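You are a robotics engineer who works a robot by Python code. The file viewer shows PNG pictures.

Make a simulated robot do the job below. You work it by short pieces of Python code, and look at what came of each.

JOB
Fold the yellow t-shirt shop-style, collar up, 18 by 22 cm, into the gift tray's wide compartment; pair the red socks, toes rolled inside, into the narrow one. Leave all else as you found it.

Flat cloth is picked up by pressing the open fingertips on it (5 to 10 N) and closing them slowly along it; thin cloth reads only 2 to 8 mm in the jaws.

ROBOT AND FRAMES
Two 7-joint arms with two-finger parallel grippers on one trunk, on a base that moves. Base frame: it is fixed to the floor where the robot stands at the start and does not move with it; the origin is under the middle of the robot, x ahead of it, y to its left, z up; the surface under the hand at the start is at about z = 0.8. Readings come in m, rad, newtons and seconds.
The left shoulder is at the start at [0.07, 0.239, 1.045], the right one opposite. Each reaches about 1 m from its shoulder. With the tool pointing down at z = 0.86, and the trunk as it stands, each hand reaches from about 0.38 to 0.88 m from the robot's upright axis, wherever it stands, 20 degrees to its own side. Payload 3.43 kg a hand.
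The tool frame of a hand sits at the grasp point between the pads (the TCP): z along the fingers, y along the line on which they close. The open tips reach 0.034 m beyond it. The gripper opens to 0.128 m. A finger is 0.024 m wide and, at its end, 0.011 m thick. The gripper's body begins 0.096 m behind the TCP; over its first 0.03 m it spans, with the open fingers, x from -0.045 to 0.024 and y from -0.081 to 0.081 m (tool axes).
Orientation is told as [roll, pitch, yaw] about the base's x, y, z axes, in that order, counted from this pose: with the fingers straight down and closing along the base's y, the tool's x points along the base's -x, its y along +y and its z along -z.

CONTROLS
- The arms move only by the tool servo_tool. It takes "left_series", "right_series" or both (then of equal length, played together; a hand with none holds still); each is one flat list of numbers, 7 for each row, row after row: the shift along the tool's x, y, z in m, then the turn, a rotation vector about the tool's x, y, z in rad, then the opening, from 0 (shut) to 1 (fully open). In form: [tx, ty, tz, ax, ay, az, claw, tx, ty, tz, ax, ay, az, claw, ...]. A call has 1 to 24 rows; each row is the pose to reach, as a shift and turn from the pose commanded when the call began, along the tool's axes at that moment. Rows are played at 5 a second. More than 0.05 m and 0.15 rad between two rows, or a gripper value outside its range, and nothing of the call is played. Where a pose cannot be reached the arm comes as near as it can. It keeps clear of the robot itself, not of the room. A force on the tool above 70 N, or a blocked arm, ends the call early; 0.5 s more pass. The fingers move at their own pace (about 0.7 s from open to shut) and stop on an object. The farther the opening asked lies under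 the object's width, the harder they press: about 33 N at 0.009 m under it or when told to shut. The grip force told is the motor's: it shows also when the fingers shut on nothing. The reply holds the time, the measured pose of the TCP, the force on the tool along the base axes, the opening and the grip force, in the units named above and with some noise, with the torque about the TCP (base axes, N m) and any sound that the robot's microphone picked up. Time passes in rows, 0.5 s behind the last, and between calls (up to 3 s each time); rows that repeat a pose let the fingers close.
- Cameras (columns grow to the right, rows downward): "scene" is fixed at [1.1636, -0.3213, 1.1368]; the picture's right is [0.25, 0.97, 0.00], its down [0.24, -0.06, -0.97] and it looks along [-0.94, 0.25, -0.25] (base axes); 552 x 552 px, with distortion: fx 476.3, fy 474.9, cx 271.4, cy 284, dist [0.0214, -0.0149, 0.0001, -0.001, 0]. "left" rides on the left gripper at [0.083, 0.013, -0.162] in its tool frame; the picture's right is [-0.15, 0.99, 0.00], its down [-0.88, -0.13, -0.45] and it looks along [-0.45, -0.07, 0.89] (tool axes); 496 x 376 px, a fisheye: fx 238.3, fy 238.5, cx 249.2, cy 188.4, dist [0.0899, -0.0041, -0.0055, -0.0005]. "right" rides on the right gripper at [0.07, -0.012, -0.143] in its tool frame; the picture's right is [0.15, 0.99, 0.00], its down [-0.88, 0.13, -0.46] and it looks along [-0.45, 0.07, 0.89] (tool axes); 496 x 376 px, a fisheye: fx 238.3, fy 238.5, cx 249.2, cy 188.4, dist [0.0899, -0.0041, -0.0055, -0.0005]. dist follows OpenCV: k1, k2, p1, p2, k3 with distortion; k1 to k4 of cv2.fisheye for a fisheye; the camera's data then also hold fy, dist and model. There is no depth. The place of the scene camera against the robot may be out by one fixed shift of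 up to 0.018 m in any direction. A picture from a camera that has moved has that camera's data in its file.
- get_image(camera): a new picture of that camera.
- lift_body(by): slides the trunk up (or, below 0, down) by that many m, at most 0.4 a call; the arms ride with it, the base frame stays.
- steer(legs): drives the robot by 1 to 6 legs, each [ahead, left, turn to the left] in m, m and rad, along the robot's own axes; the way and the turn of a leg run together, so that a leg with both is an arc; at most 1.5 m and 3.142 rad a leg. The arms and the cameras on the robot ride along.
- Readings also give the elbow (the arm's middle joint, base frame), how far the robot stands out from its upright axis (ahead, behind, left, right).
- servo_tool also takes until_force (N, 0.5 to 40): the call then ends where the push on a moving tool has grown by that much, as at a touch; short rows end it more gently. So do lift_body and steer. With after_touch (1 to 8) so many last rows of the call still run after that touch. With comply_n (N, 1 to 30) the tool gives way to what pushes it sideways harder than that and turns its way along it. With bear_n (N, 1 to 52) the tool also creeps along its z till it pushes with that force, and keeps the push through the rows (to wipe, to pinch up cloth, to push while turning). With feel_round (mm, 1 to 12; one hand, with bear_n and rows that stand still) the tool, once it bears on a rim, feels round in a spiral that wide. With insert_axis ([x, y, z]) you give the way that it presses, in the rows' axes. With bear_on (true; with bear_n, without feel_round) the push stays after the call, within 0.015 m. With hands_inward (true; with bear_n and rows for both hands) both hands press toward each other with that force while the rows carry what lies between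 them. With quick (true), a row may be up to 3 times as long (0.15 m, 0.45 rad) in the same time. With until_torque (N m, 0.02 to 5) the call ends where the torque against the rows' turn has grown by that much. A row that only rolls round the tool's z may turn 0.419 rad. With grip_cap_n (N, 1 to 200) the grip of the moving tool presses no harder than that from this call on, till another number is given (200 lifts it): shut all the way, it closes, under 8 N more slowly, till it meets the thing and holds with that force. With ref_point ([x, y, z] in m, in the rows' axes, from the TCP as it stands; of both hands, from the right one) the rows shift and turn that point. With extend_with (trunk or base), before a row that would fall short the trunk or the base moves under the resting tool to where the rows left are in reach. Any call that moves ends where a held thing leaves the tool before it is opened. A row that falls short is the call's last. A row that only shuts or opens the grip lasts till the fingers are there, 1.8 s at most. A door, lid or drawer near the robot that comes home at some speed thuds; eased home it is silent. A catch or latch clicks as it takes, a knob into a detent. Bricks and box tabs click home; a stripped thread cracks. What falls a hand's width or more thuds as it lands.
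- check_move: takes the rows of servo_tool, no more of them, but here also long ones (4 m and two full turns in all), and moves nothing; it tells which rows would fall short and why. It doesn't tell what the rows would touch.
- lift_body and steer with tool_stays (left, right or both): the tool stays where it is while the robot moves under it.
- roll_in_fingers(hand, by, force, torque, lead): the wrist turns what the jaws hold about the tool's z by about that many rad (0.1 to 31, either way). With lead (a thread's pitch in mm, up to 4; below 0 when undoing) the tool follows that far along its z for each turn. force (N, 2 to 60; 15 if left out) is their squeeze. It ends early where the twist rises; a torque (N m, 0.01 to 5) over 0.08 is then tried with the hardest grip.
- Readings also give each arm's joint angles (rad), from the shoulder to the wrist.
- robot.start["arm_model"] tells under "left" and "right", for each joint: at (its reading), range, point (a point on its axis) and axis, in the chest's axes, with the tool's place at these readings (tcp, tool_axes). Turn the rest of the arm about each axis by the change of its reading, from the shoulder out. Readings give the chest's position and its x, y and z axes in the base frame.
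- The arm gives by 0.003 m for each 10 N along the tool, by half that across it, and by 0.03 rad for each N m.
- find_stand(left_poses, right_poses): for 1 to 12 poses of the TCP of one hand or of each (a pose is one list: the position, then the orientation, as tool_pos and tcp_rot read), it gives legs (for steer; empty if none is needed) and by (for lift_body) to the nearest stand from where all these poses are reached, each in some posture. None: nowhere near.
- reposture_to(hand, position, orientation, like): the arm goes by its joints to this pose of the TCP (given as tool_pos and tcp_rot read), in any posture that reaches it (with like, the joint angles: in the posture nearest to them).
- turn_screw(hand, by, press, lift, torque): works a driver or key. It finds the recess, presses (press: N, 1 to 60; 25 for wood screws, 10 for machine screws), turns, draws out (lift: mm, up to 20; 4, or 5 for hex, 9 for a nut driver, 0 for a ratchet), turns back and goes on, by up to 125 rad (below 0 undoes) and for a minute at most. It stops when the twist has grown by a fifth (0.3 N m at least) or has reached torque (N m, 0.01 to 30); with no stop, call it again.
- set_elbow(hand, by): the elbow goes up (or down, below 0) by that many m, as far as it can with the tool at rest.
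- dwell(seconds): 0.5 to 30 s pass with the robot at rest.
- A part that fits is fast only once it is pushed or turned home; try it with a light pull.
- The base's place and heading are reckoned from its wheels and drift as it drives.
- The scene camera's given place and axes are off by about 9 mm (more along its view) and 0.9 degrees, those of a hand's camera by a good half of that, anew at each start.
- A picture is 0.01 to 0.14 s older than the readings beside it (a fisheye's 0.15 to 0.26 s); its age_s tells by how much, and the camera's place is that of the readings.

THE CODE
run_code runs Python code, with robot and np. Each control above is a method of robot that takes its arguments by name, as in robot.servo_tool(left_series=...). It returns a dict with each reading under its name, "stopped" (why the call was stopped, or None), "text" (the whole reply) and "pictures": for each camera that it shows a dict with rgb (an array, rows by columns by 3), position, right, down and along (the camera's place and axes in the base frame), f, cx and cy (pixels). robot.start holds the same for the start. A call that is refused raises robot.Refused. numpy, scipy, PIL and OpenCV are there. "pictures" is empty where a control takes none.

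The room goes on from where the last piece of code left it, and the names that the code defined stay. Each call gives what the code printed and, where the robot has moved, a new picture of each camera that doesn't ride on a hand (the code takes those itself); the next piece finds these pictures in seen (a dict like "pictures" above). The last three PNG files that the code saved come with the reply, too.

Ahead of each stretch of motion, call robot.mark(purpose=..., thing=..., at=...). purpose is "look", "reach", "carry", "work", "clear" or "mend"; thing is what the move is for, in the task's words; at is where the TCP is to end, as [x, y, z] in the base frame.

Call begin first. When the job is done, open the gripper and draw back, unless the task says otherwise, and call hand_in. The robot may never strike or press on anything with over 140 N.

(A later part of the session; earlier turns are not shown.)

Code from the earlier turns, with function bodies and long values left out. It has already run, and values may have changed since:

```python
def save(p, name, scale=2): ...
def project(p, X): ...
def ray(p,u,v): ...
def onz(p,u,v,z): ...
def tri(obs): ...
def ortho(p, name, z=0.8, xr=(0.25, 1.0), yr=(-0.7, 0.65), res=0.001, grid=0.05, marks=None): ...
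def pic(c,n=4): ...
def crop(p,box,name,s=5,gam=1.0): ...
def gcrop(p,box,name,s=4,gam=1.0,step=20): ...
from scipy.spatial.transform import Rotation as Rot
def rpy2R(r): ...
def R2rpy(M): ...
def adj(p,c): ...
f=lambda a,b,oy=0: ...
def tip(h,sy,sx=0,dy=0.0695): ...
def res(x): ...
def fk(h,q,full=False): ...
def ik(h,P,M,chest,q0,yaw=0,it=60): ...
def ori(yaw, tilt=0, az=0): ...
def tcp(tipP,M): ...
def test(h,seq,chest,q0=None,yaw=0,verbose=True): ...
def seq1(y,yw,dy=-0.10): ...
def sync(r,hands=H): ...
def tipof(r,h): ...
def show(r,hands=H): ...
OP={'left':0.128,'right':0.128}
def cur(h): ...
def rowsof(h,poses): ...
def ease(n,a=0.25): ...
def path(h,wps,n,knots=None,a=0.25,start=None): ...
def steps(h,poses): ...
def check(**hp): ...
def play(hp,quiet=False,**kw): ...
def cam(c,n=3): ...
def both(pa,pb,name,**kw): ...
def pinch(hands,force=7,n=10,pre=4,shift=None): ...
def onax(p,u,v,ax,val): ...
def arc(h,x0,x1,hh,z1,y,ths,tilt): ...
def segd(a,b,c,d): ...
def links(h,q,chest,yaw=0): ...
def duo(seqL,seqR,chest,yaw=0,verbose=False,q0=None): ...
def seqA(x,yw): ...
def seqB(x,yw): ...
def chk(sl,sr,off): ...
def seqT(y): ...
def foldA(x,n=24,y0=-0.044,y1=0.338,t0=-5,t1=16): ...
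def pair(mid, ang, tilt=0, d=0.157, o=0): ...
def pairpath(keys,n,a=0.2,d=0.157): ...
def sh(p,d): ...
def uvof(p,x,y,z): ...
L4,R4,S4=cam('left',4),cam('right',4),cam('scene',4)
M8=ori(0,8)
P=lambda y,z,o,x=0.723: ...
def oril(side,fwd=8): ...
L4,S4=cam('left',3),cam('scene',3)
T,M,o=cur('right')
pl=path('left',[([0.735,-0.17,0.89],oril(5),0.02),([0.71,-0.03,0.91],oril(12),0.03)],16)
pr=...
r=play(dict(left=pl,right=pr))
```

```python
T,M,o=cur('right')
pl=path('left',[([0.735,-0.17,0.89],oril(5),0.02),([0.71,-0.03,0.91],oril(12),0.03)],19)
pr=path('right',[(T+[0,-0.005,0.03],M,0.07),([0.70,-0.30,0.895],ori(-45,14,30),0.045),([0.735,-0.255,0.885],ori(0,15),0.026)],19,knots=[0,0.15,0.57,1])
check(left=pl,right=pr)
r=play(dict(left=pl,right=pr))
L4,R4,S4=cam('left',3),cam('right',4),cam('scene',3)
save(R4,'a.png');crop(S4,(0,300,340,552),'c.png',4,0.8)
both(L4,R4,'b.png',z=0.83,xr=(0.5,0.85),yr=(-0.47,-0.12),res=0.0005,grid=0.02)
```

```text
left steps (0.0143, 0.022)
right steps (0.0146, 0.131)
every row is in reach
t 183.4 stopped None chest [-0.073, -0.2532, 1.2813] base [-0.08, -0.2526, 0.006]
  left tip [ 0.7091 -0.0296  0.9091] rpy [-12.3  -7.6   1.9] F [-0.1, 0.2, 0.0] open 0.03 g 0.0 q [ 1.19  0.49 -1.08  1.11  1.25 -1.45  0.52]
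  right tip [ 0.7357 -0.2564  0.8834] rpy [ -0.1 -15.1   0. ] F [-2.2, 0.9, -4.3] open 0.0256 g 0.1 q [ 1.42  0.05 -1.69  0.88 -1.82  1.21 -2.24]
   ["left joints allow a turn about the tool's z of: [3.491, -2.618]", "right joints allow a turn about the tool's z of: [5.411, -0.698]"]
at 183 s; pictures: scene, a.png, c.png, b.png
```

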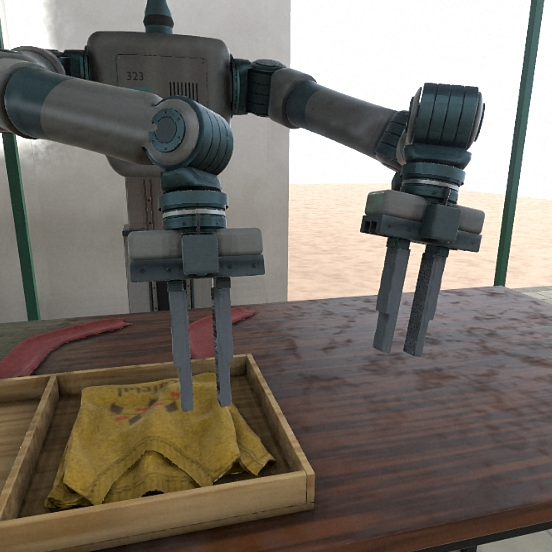

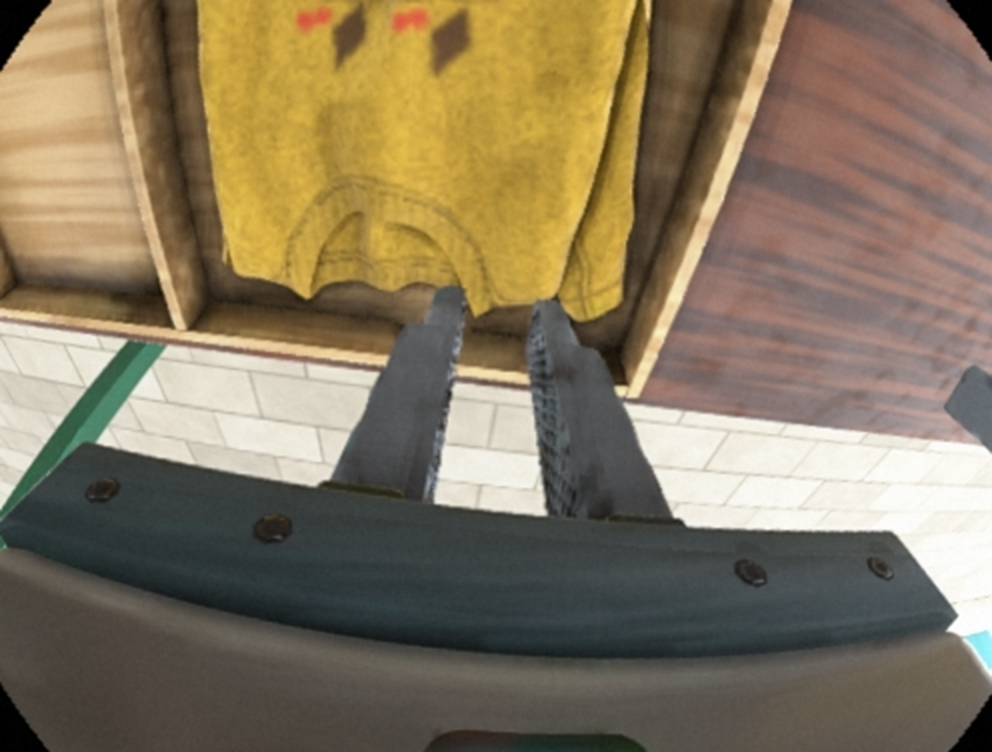

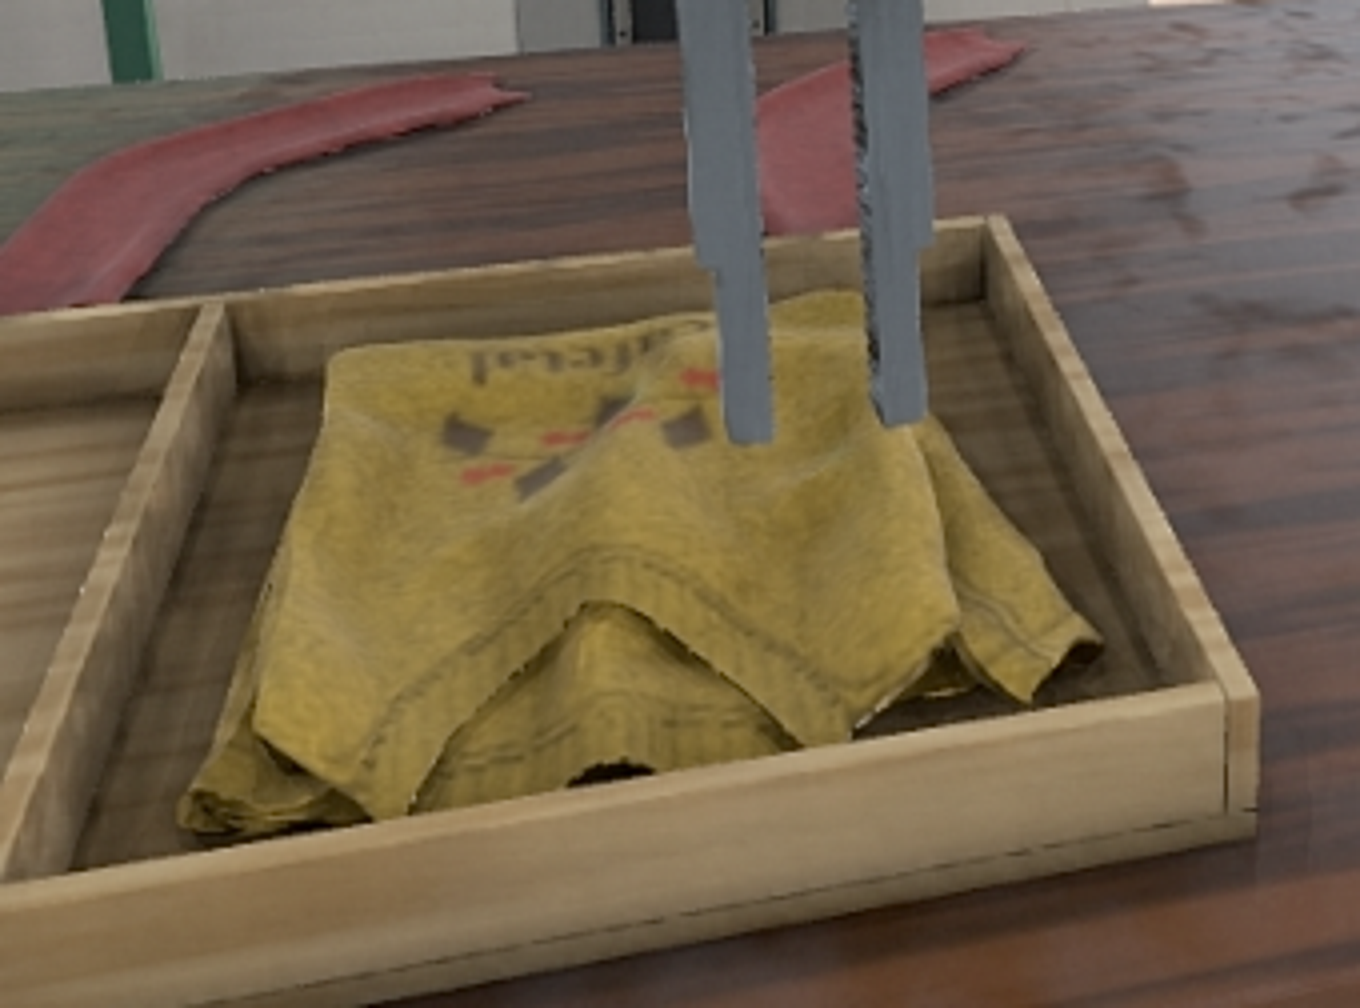

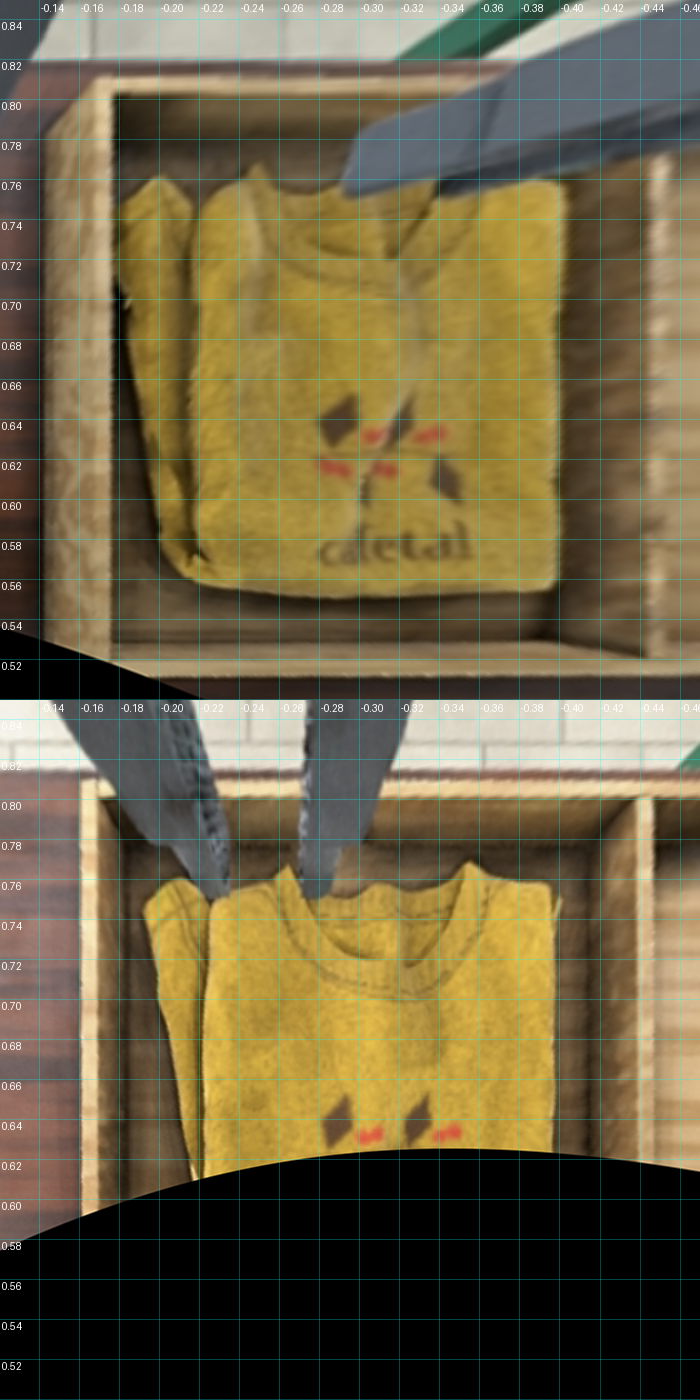

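```python
sync(r,['right'])
MR=ori(0,15)
robot.mark(purpose='mend',thing='yellow t-shirt',at=[0.70,-0.275,0.92])
pr=path('right',[([0.735,-0.234,0.85],MR,0.028),([0.735,-0.233,0.8215],MR,0.028)],7)
pr+=[(np.array([0.735,-0.233-0.011*(i+1)/7,0.8215]),MR,0.028*(1-(i+1)/7)) for i in range(7)]+[(np.array([0.735,-0.244,0.8215]),MR,0)]*2
check(right=pr)
r=play(dict(right=pr))
def orir(side,fwd=15): return Rot.from_rotvec([np.radians(side),0,0]).as_matrix()@ori(0,fwd)
if r['right_opening']>0.0015:
    pr=path('right',[([0.731,-0.246,0.845],orir(2),0),([0.715,-0.265,0.875],orir(8),0)],7)
    r=play(dict(right=pr))
L4,R4,S4=cam('left',3),cam('right',3),cam('scene',3)
save(R4,'a.png');crop(S4,(0,300,340,552),'c.png',4,0.8);save(L4,'b.png')
```

```text
right steps (0.0122, 0.001)
every row is in reach
t 186.9 stopped None chest [-0.0731, -0.2528, 1.2813] base [-0.08, -0.2526, 0.006]
  right tip [ 0.7349 -0.2429  0.8212] rpy [ -0.2 -14.7   0.1] F [-1.4, 0.8, -3.7] open 0.0042 g 32.6 q [ 1.33 -0.03 -1.71  0.71 -1.84  1.13 -2.3 ]
   ["right joints allow a turn about the tool's z of: [5.411, -0.698]"]
t 188.9 stopped None chest [-0.0731, -0.2534, 1.2813] base [-0.08, -0.2526, 0.006]
  right tip [ 0.7143 -0.265   0.8749] rpy [  8.3 -14.7  -2.2] F [-2.6, 1.3, -4.7] open 0.0042 g 33.2 q [ 1.39  0.2  -1.65  1.08 -1.81  1.12 -2.17]
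   ["right joints allow a turn about the tool's z of: [5.585, -0.698]"]
at 189 s; pictures: scene, a.png, c.png, b.png
```

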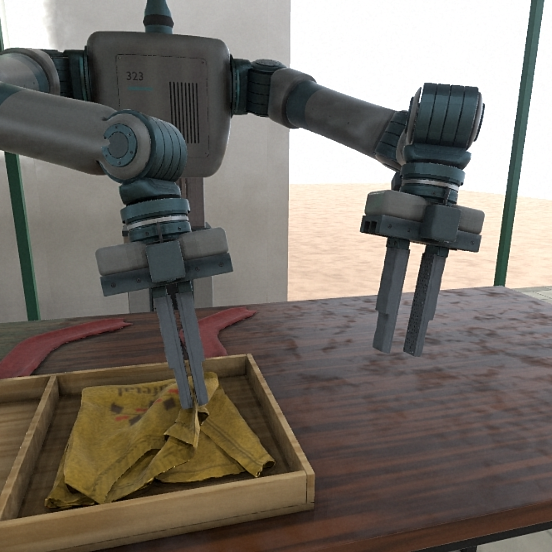

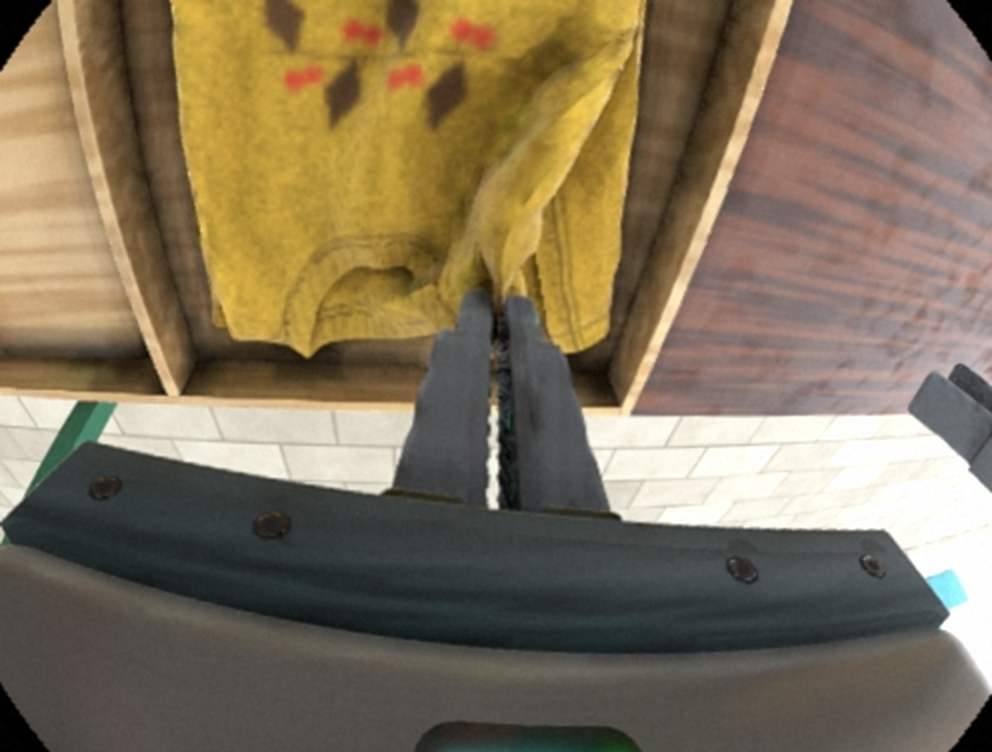

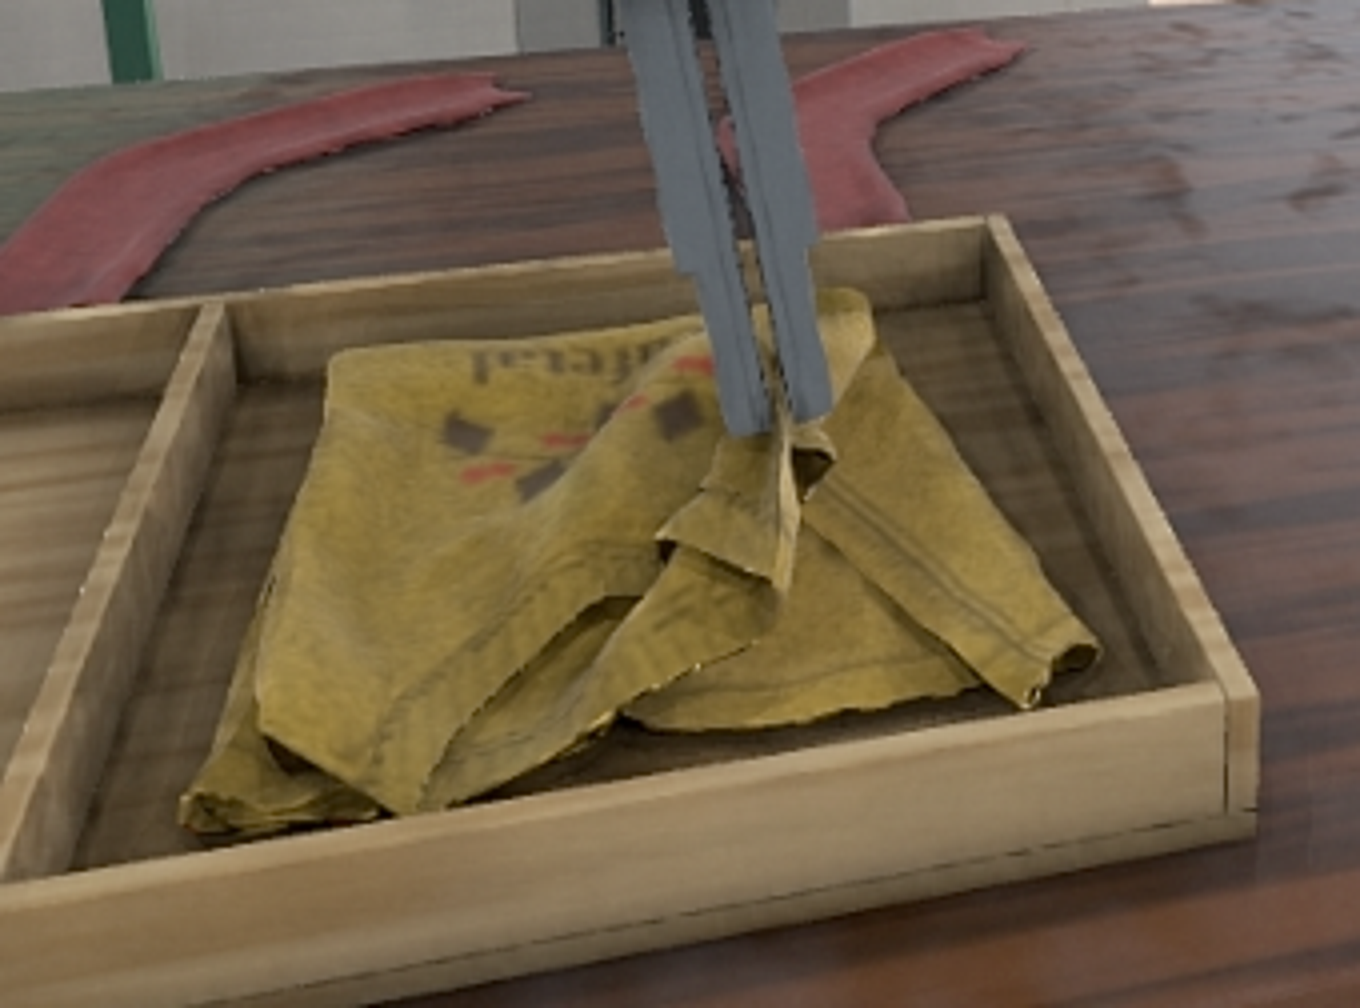

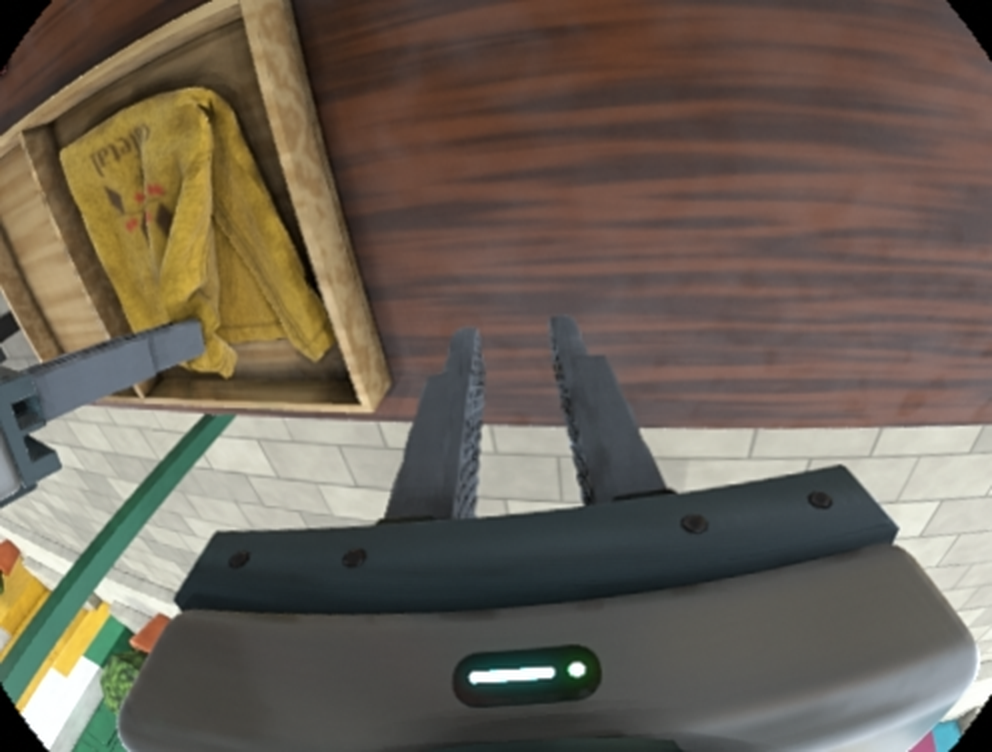

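```python
pr=path('right',[([0.695,-0.30,0.89],orir(16),0),([0.678,-0.335,0.885],orir(24),0)],12)
pl=path('left',[([0.73,-0.14,0.89],oril(5),0.022),([0.738,-0.205,0.858],oril(0),0.022)],12)
check(left=pl,right=pr)
robot.mark(purpose='mend',thing='yellow t-shirt',at=[0.735,-0.205,0.85])
r=play(dict(left=pl,right=pr))
L4,R4,S4=cam('left',4),cam('right',3),cam('scene',4)
save(L4,'a.png');crop(S4,(0,300,340,552),'c.png',4,0.8)
ortho(L4,'b.png',z=0.818,xr=(0.58,0.82),yr=(-0.36,-0.14),res=0.0003,grid=0.02)
```

```text
left steps (0.0198, 0.023)
right steps (0.0094, 0.029)
every row is in reach
t 192.5 stopped None chest [-0.073, -0.2554, 1.2813] base [-0.08, -0.2526, 0.006]
  left tip [ 0.7384 -0.207   0.8578] rpy [-0.2 -7.8  0.2] F [-0.7, 0.4, -0.3] open 0.022 g 0.0 q [ 1.26 -0.   -1.21  0.64  1.02 -1.4   0.6 ]
  right tip [ 0.6783 -0.3347  0.885 ] rpy [ 24.7 -13.7  -6.2] F [-3.9, 1.1, -4.0] open 0.0042 g 32.7 q [ 1.31  0.52 -1.54  1.39 -1.72  0.94 -2.22]
   ["left joints allow a turn about the tool's z of: [3.491, -2.443]", "right joints allow a turn about the tool's z of: [5.411, -0.698]"]
at 193 s; pictures: scene, a.png, c.png, b.png
```

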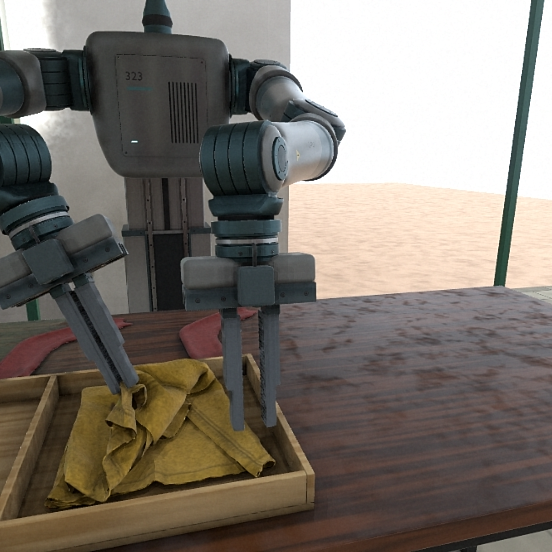

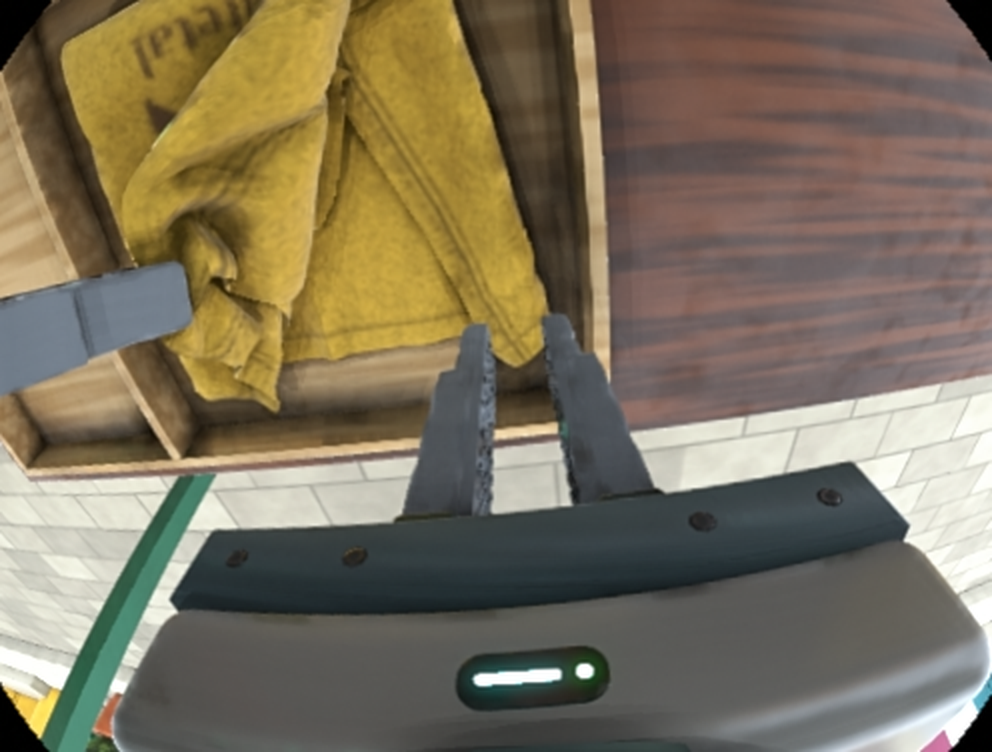

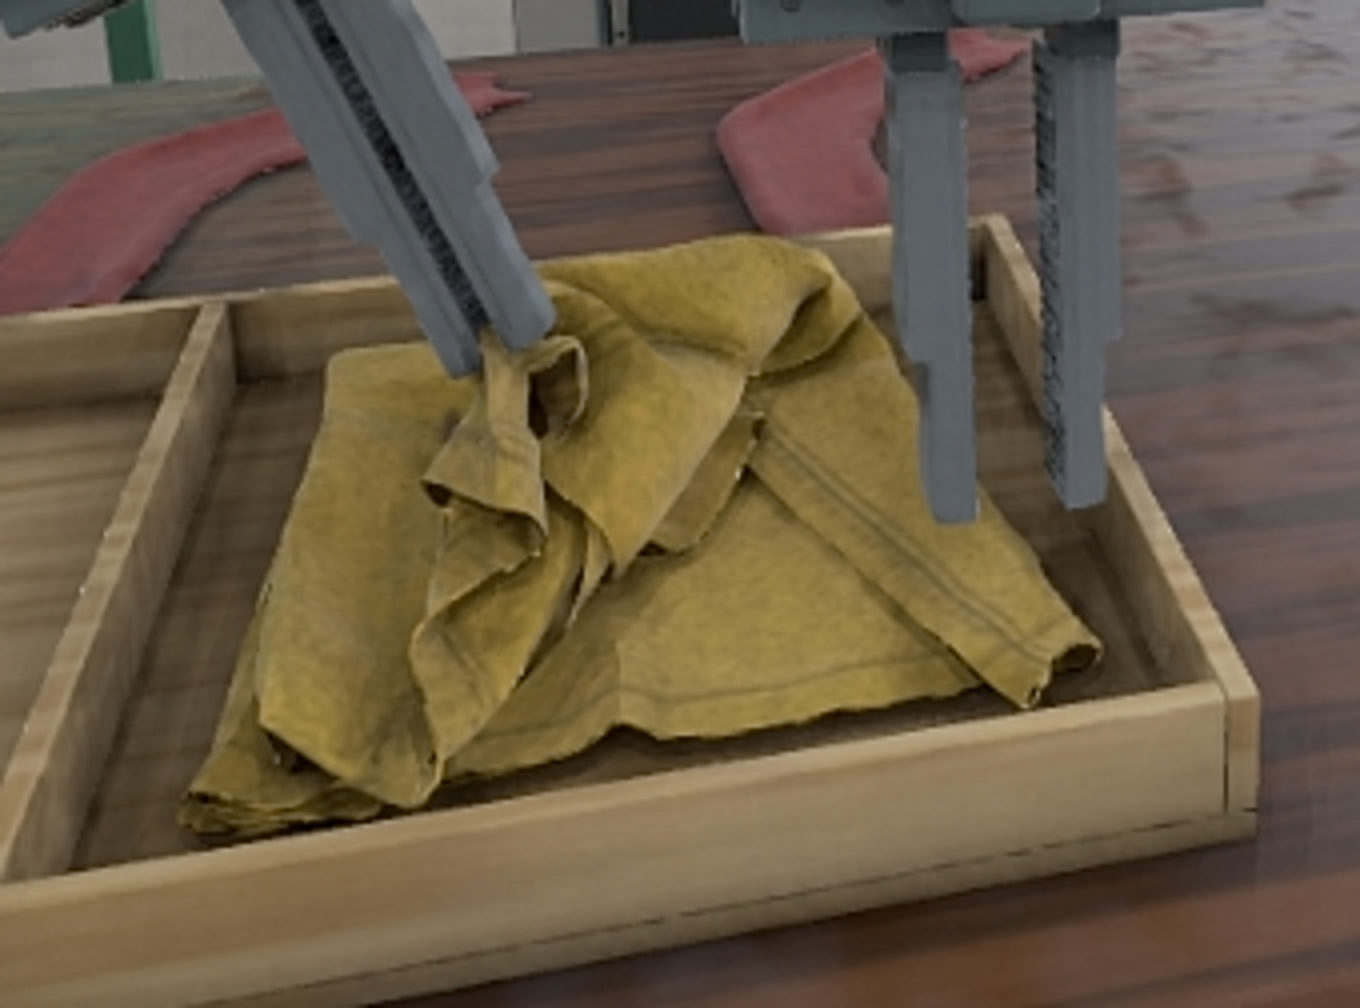

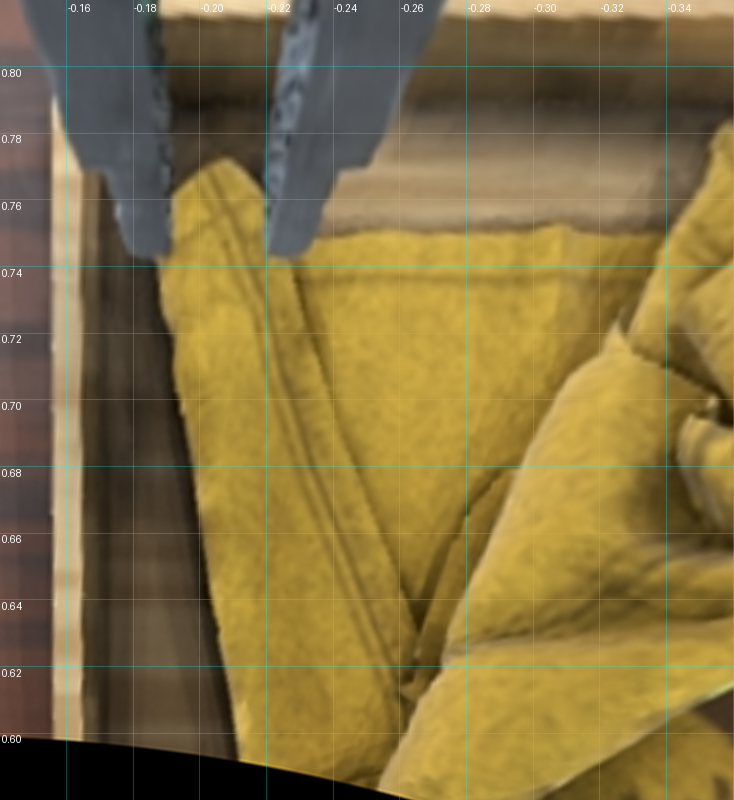

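```python
pl=path('left',[([0.746,-0.211,0.835],M8,0.02),([0.747,-0.2115,0.816],M8,0.02)],6)
r=play(dict(left=pl),quiet=True)
r=pinch(['left'],force=6,n=6,pre=2)
T=cur('left')[0]
pl=path('left',[([0.747,-0.209,0.835],M8,0),([0.746,-0.221,0.858],M8,0),([0.745,-0.250,0.852],M8,0),([0.745,-0.266,0.834],M8,0),([0.745,-0.270,0.823],M8,0)],14,a=0.15)
check(left=pl)
r=play(dict(left=pl))
L4,S4=cam('left',3),cam('scene',3)
save(L4,'a.png');crop(S4,(0,300,340,552),'c.png',4,0.8)
ortho(L4,'b.png',z=0.818,xr=(0.58,0.82),yr=(-0.36,-0.14),res=0.0003,grid=0.02)
```

```text
t 195.3 stopped None chest [-0.0732, -0.2558, 1.2813] base [-0.08, -0.2526, 0.006]
  left tip [ 0.7482 -0.2138  0.816 ] rpy [-0.3 -8.2  0. ] F [0.3, 0.1, 1.1] open 0.0203 g 0.3 q [ 1.3  -0.24 -1.24  0.06  1.12 -1.19  0.31]
   ['left hand out of reach, approached as far as the arm can: row 2 (row 2: the arm is stretched; short by 0.0 m and 0.0 rad)', "left joints allow a turn about the tool's z of: [0.0, 0.0]"]
left steps (0.0105, 0.003)
left hand would fall short: row 10, 11, 12, 13, 14 (row 10: the arm is stretched; short by 0.008 m and 0.0 rad; the last pose is in reach with the trunk moved by -0.1 m; with extend_with the robot looks for a place from which the rows are in reach)
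off by left 0.035634571279309184
t 198.0 stopped None chest [-0.073, -0.2557, 1.2815] base [-0.08, -0.2526, 0.006]
  left tip [ 0.7454 -0.2491  0.8519] rpy [ 0.1 -7.9  0. ] F [0.1, 0.1, -0.2] open 0.0008 g 0.0 q [ 1.34 -0.28 -1.31  0.07  1.18 -1.24  0.37]
   ['left hand out of reach, approached as far as the arm can: row 10 (row 10: the arm is stretched; short by 0.008 m and 0.0 rad)', "left joints allow a turn about the tool's z of: [3.491, -2.618]"]
at 198 s; pictures: scene, a.png, c.png, b.png
```

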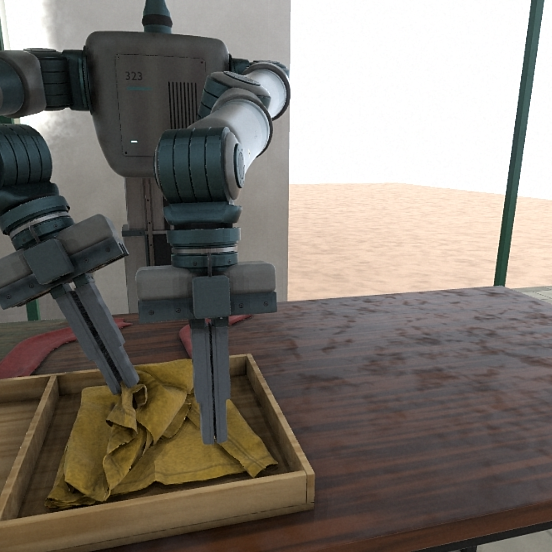

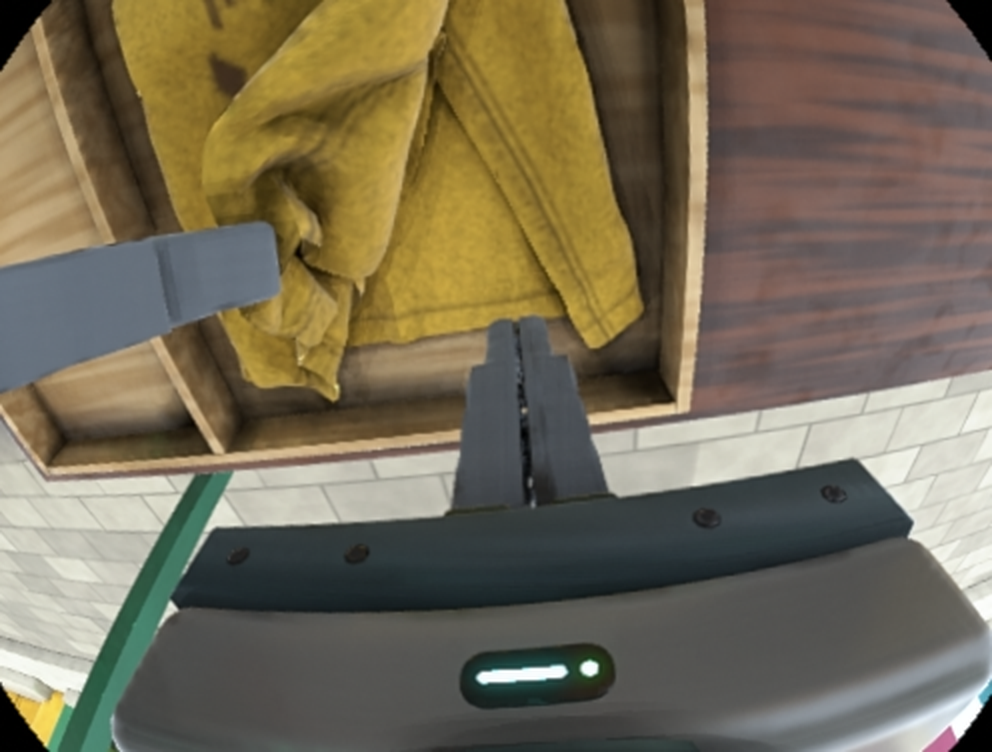

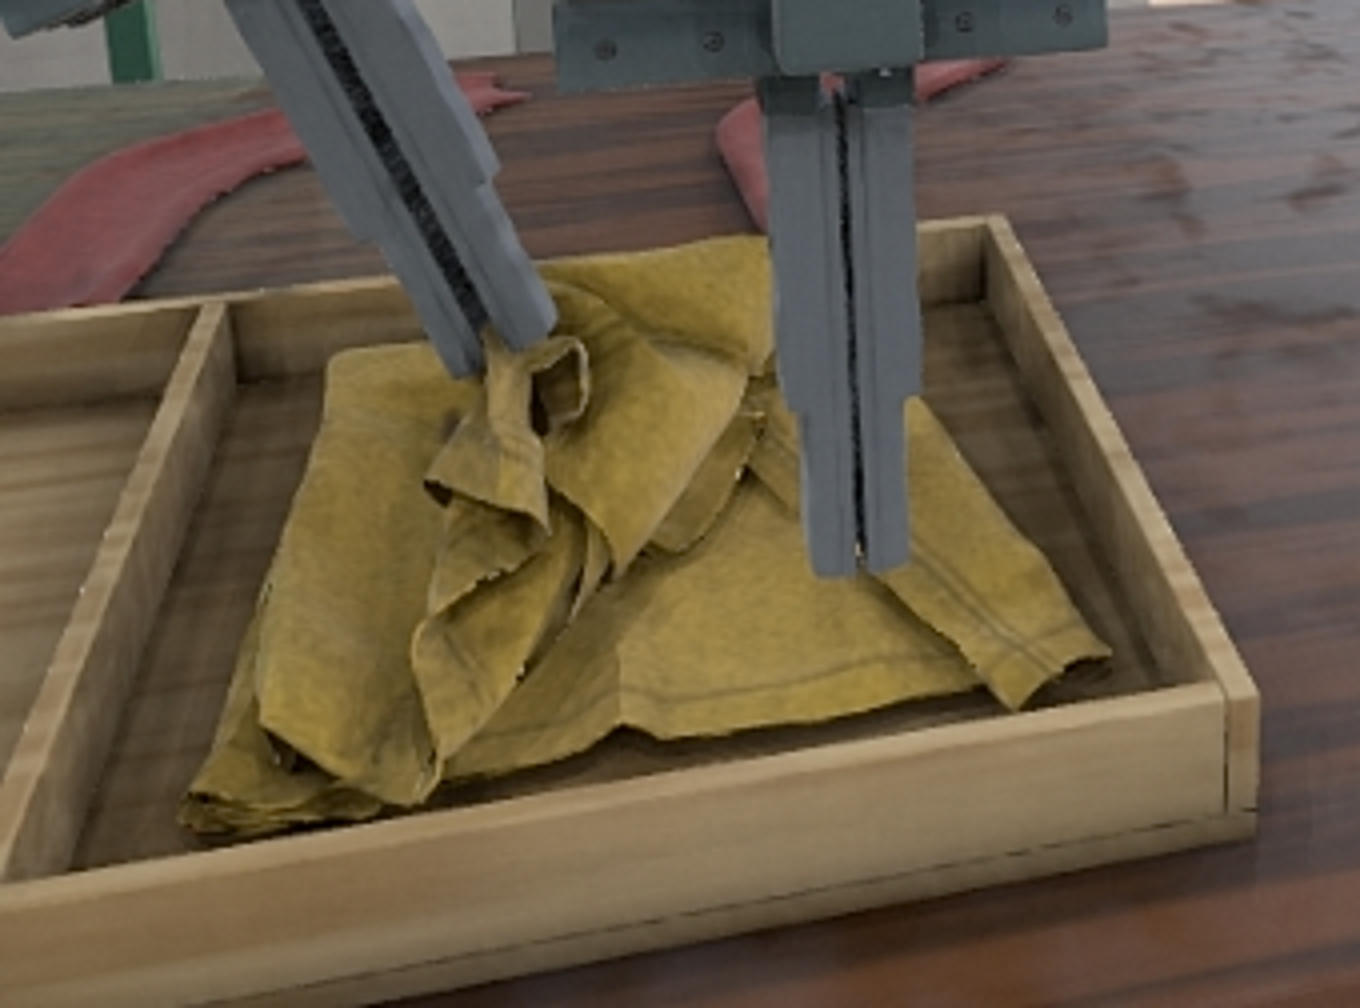

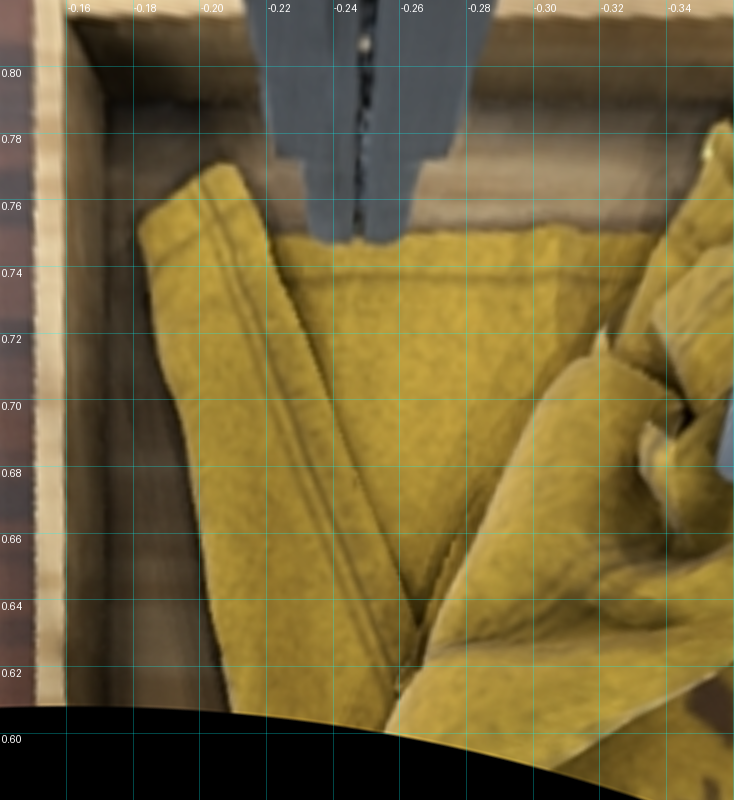

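```python
sync(r,['left']); OP['left']=0
M15=ori(0,15)
pl=path('left',[([0.750,-0.222,0.848],oril(0,13),0.02),([0.751,-0.2095,0.832],M15,0.022),([0.751,-0.209,0.817],M15,0.022)],9)
check(left=pl)
r=play(dict(left=pl),quiet=True)
r=pinch(['left'],force=6,n=6,pre=2)
L4,S4=cam('left',2),cam('scene',2)
save(L4,'a.png');crop(S4,(0,300,340,552),'c.png',4,0.8)
pl=path('left',[([0.751,-0.207,0.836],M15,0),([0.750,-0.220,0.859],oril(2,15),0),([0.749,-0.249,0.853],oril(5,15),0),([0.749,-0.266,0.835],oril(5,15),0),([0.749,-0.270,0.825],oril(5,15),0)],14,a=0.15)
check(left=pl)
```

```text
left steps (0.0096, 0.027)
every row is in reach
t 203.4 stopped None chest [-0.0742, -0.2556, 1.2812] base [-0.08, -0.2526, 0.006]
  left tip [ 0.7489 -0.2064  0.816 ] rpy [  0.1 -15.    0.1] F [-0.3, -0.4, 6.5] open 0.0023 g 32.7 q [ 1.19  0.04 -1.28  0.72  0.95 -1.25  0.69]
   ["left joints allow a turn about the tool's z of: [3.665, -2.443]"]
left steps (0.0104, 0.016)
every row is in reach
at 203 s; pictures: scene, a.png, c.png
```

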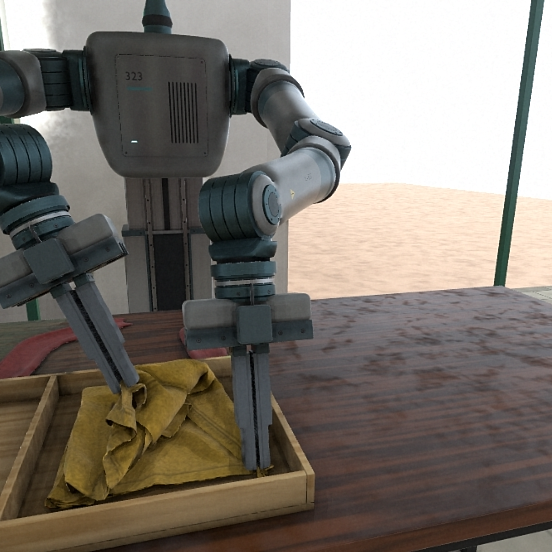

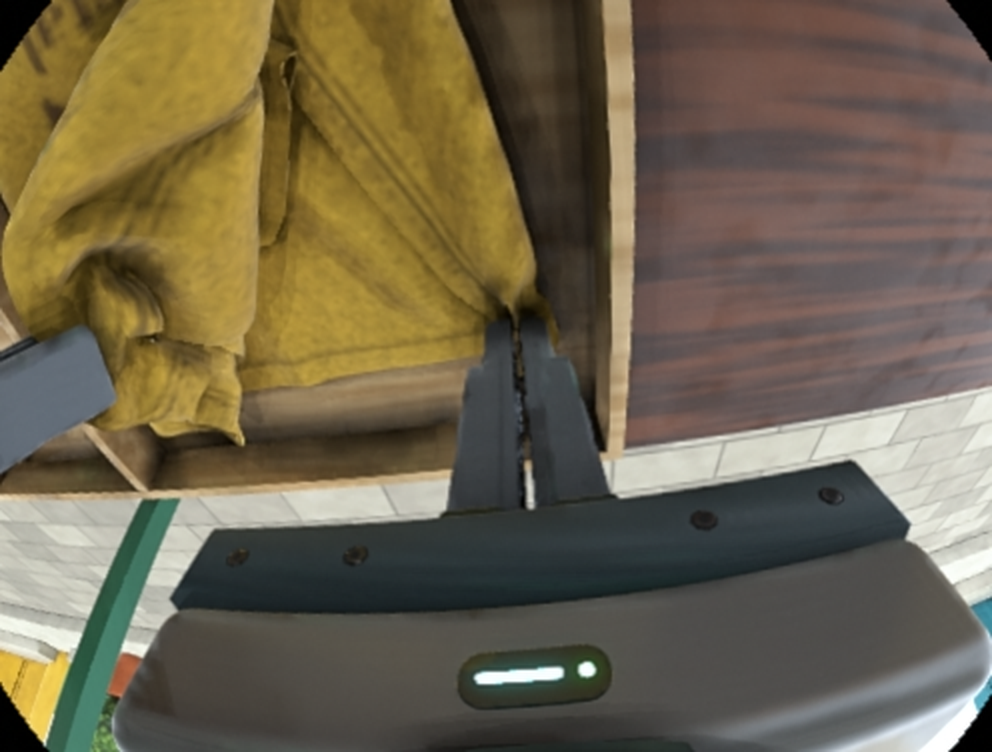

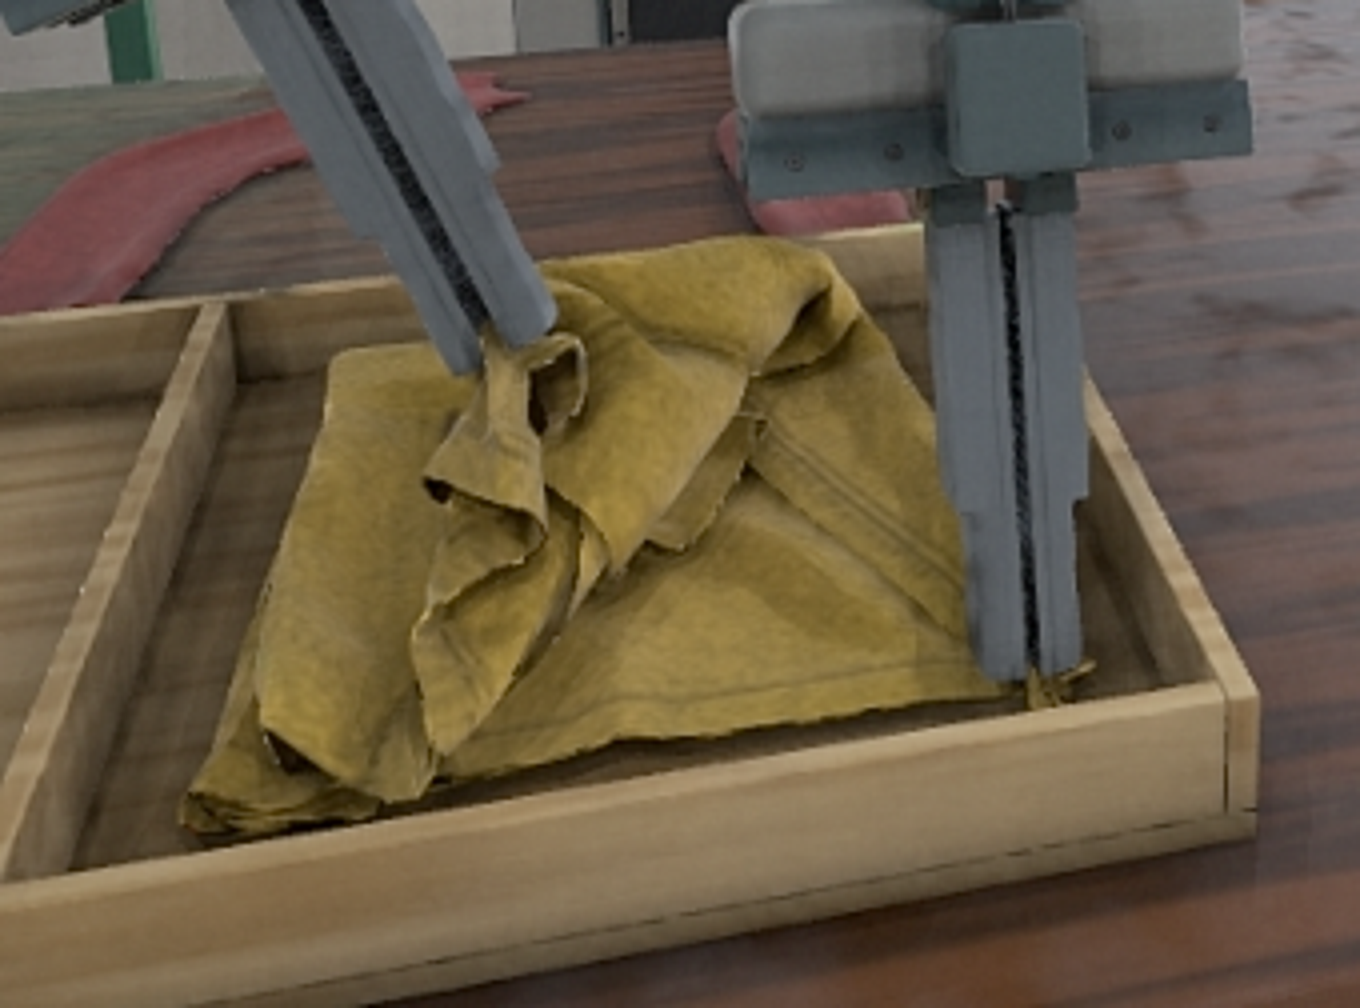

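```python
arcF=pl
r=play(dict(left=arcF[:8]))
L4,S4=cam('left',2),cam('scene',3)
save(L4,'a.png');crop(S4,(0,300,340,552),'c.png',4,0.8)
```

```text
t 205.5 stopped None chest [-0.0731, -0.2556, 1.2811] base [-0.08, -0.2526, 0.006]
  left tip [ 0.7482 -0.2372  0.8541] rpy [ -4.  -14.9   1.1] F [0.0, 0.5, 0.2] open 0.0023 g 33.2 q [ 1.22  0.04 -1.23  0.79  0.97 -1.3   0.72]
   ["left joints allow a turn about the tool's z of: [3.665, -2.443]"]
at 206 s; pictures: scene, a.png, c.png
```

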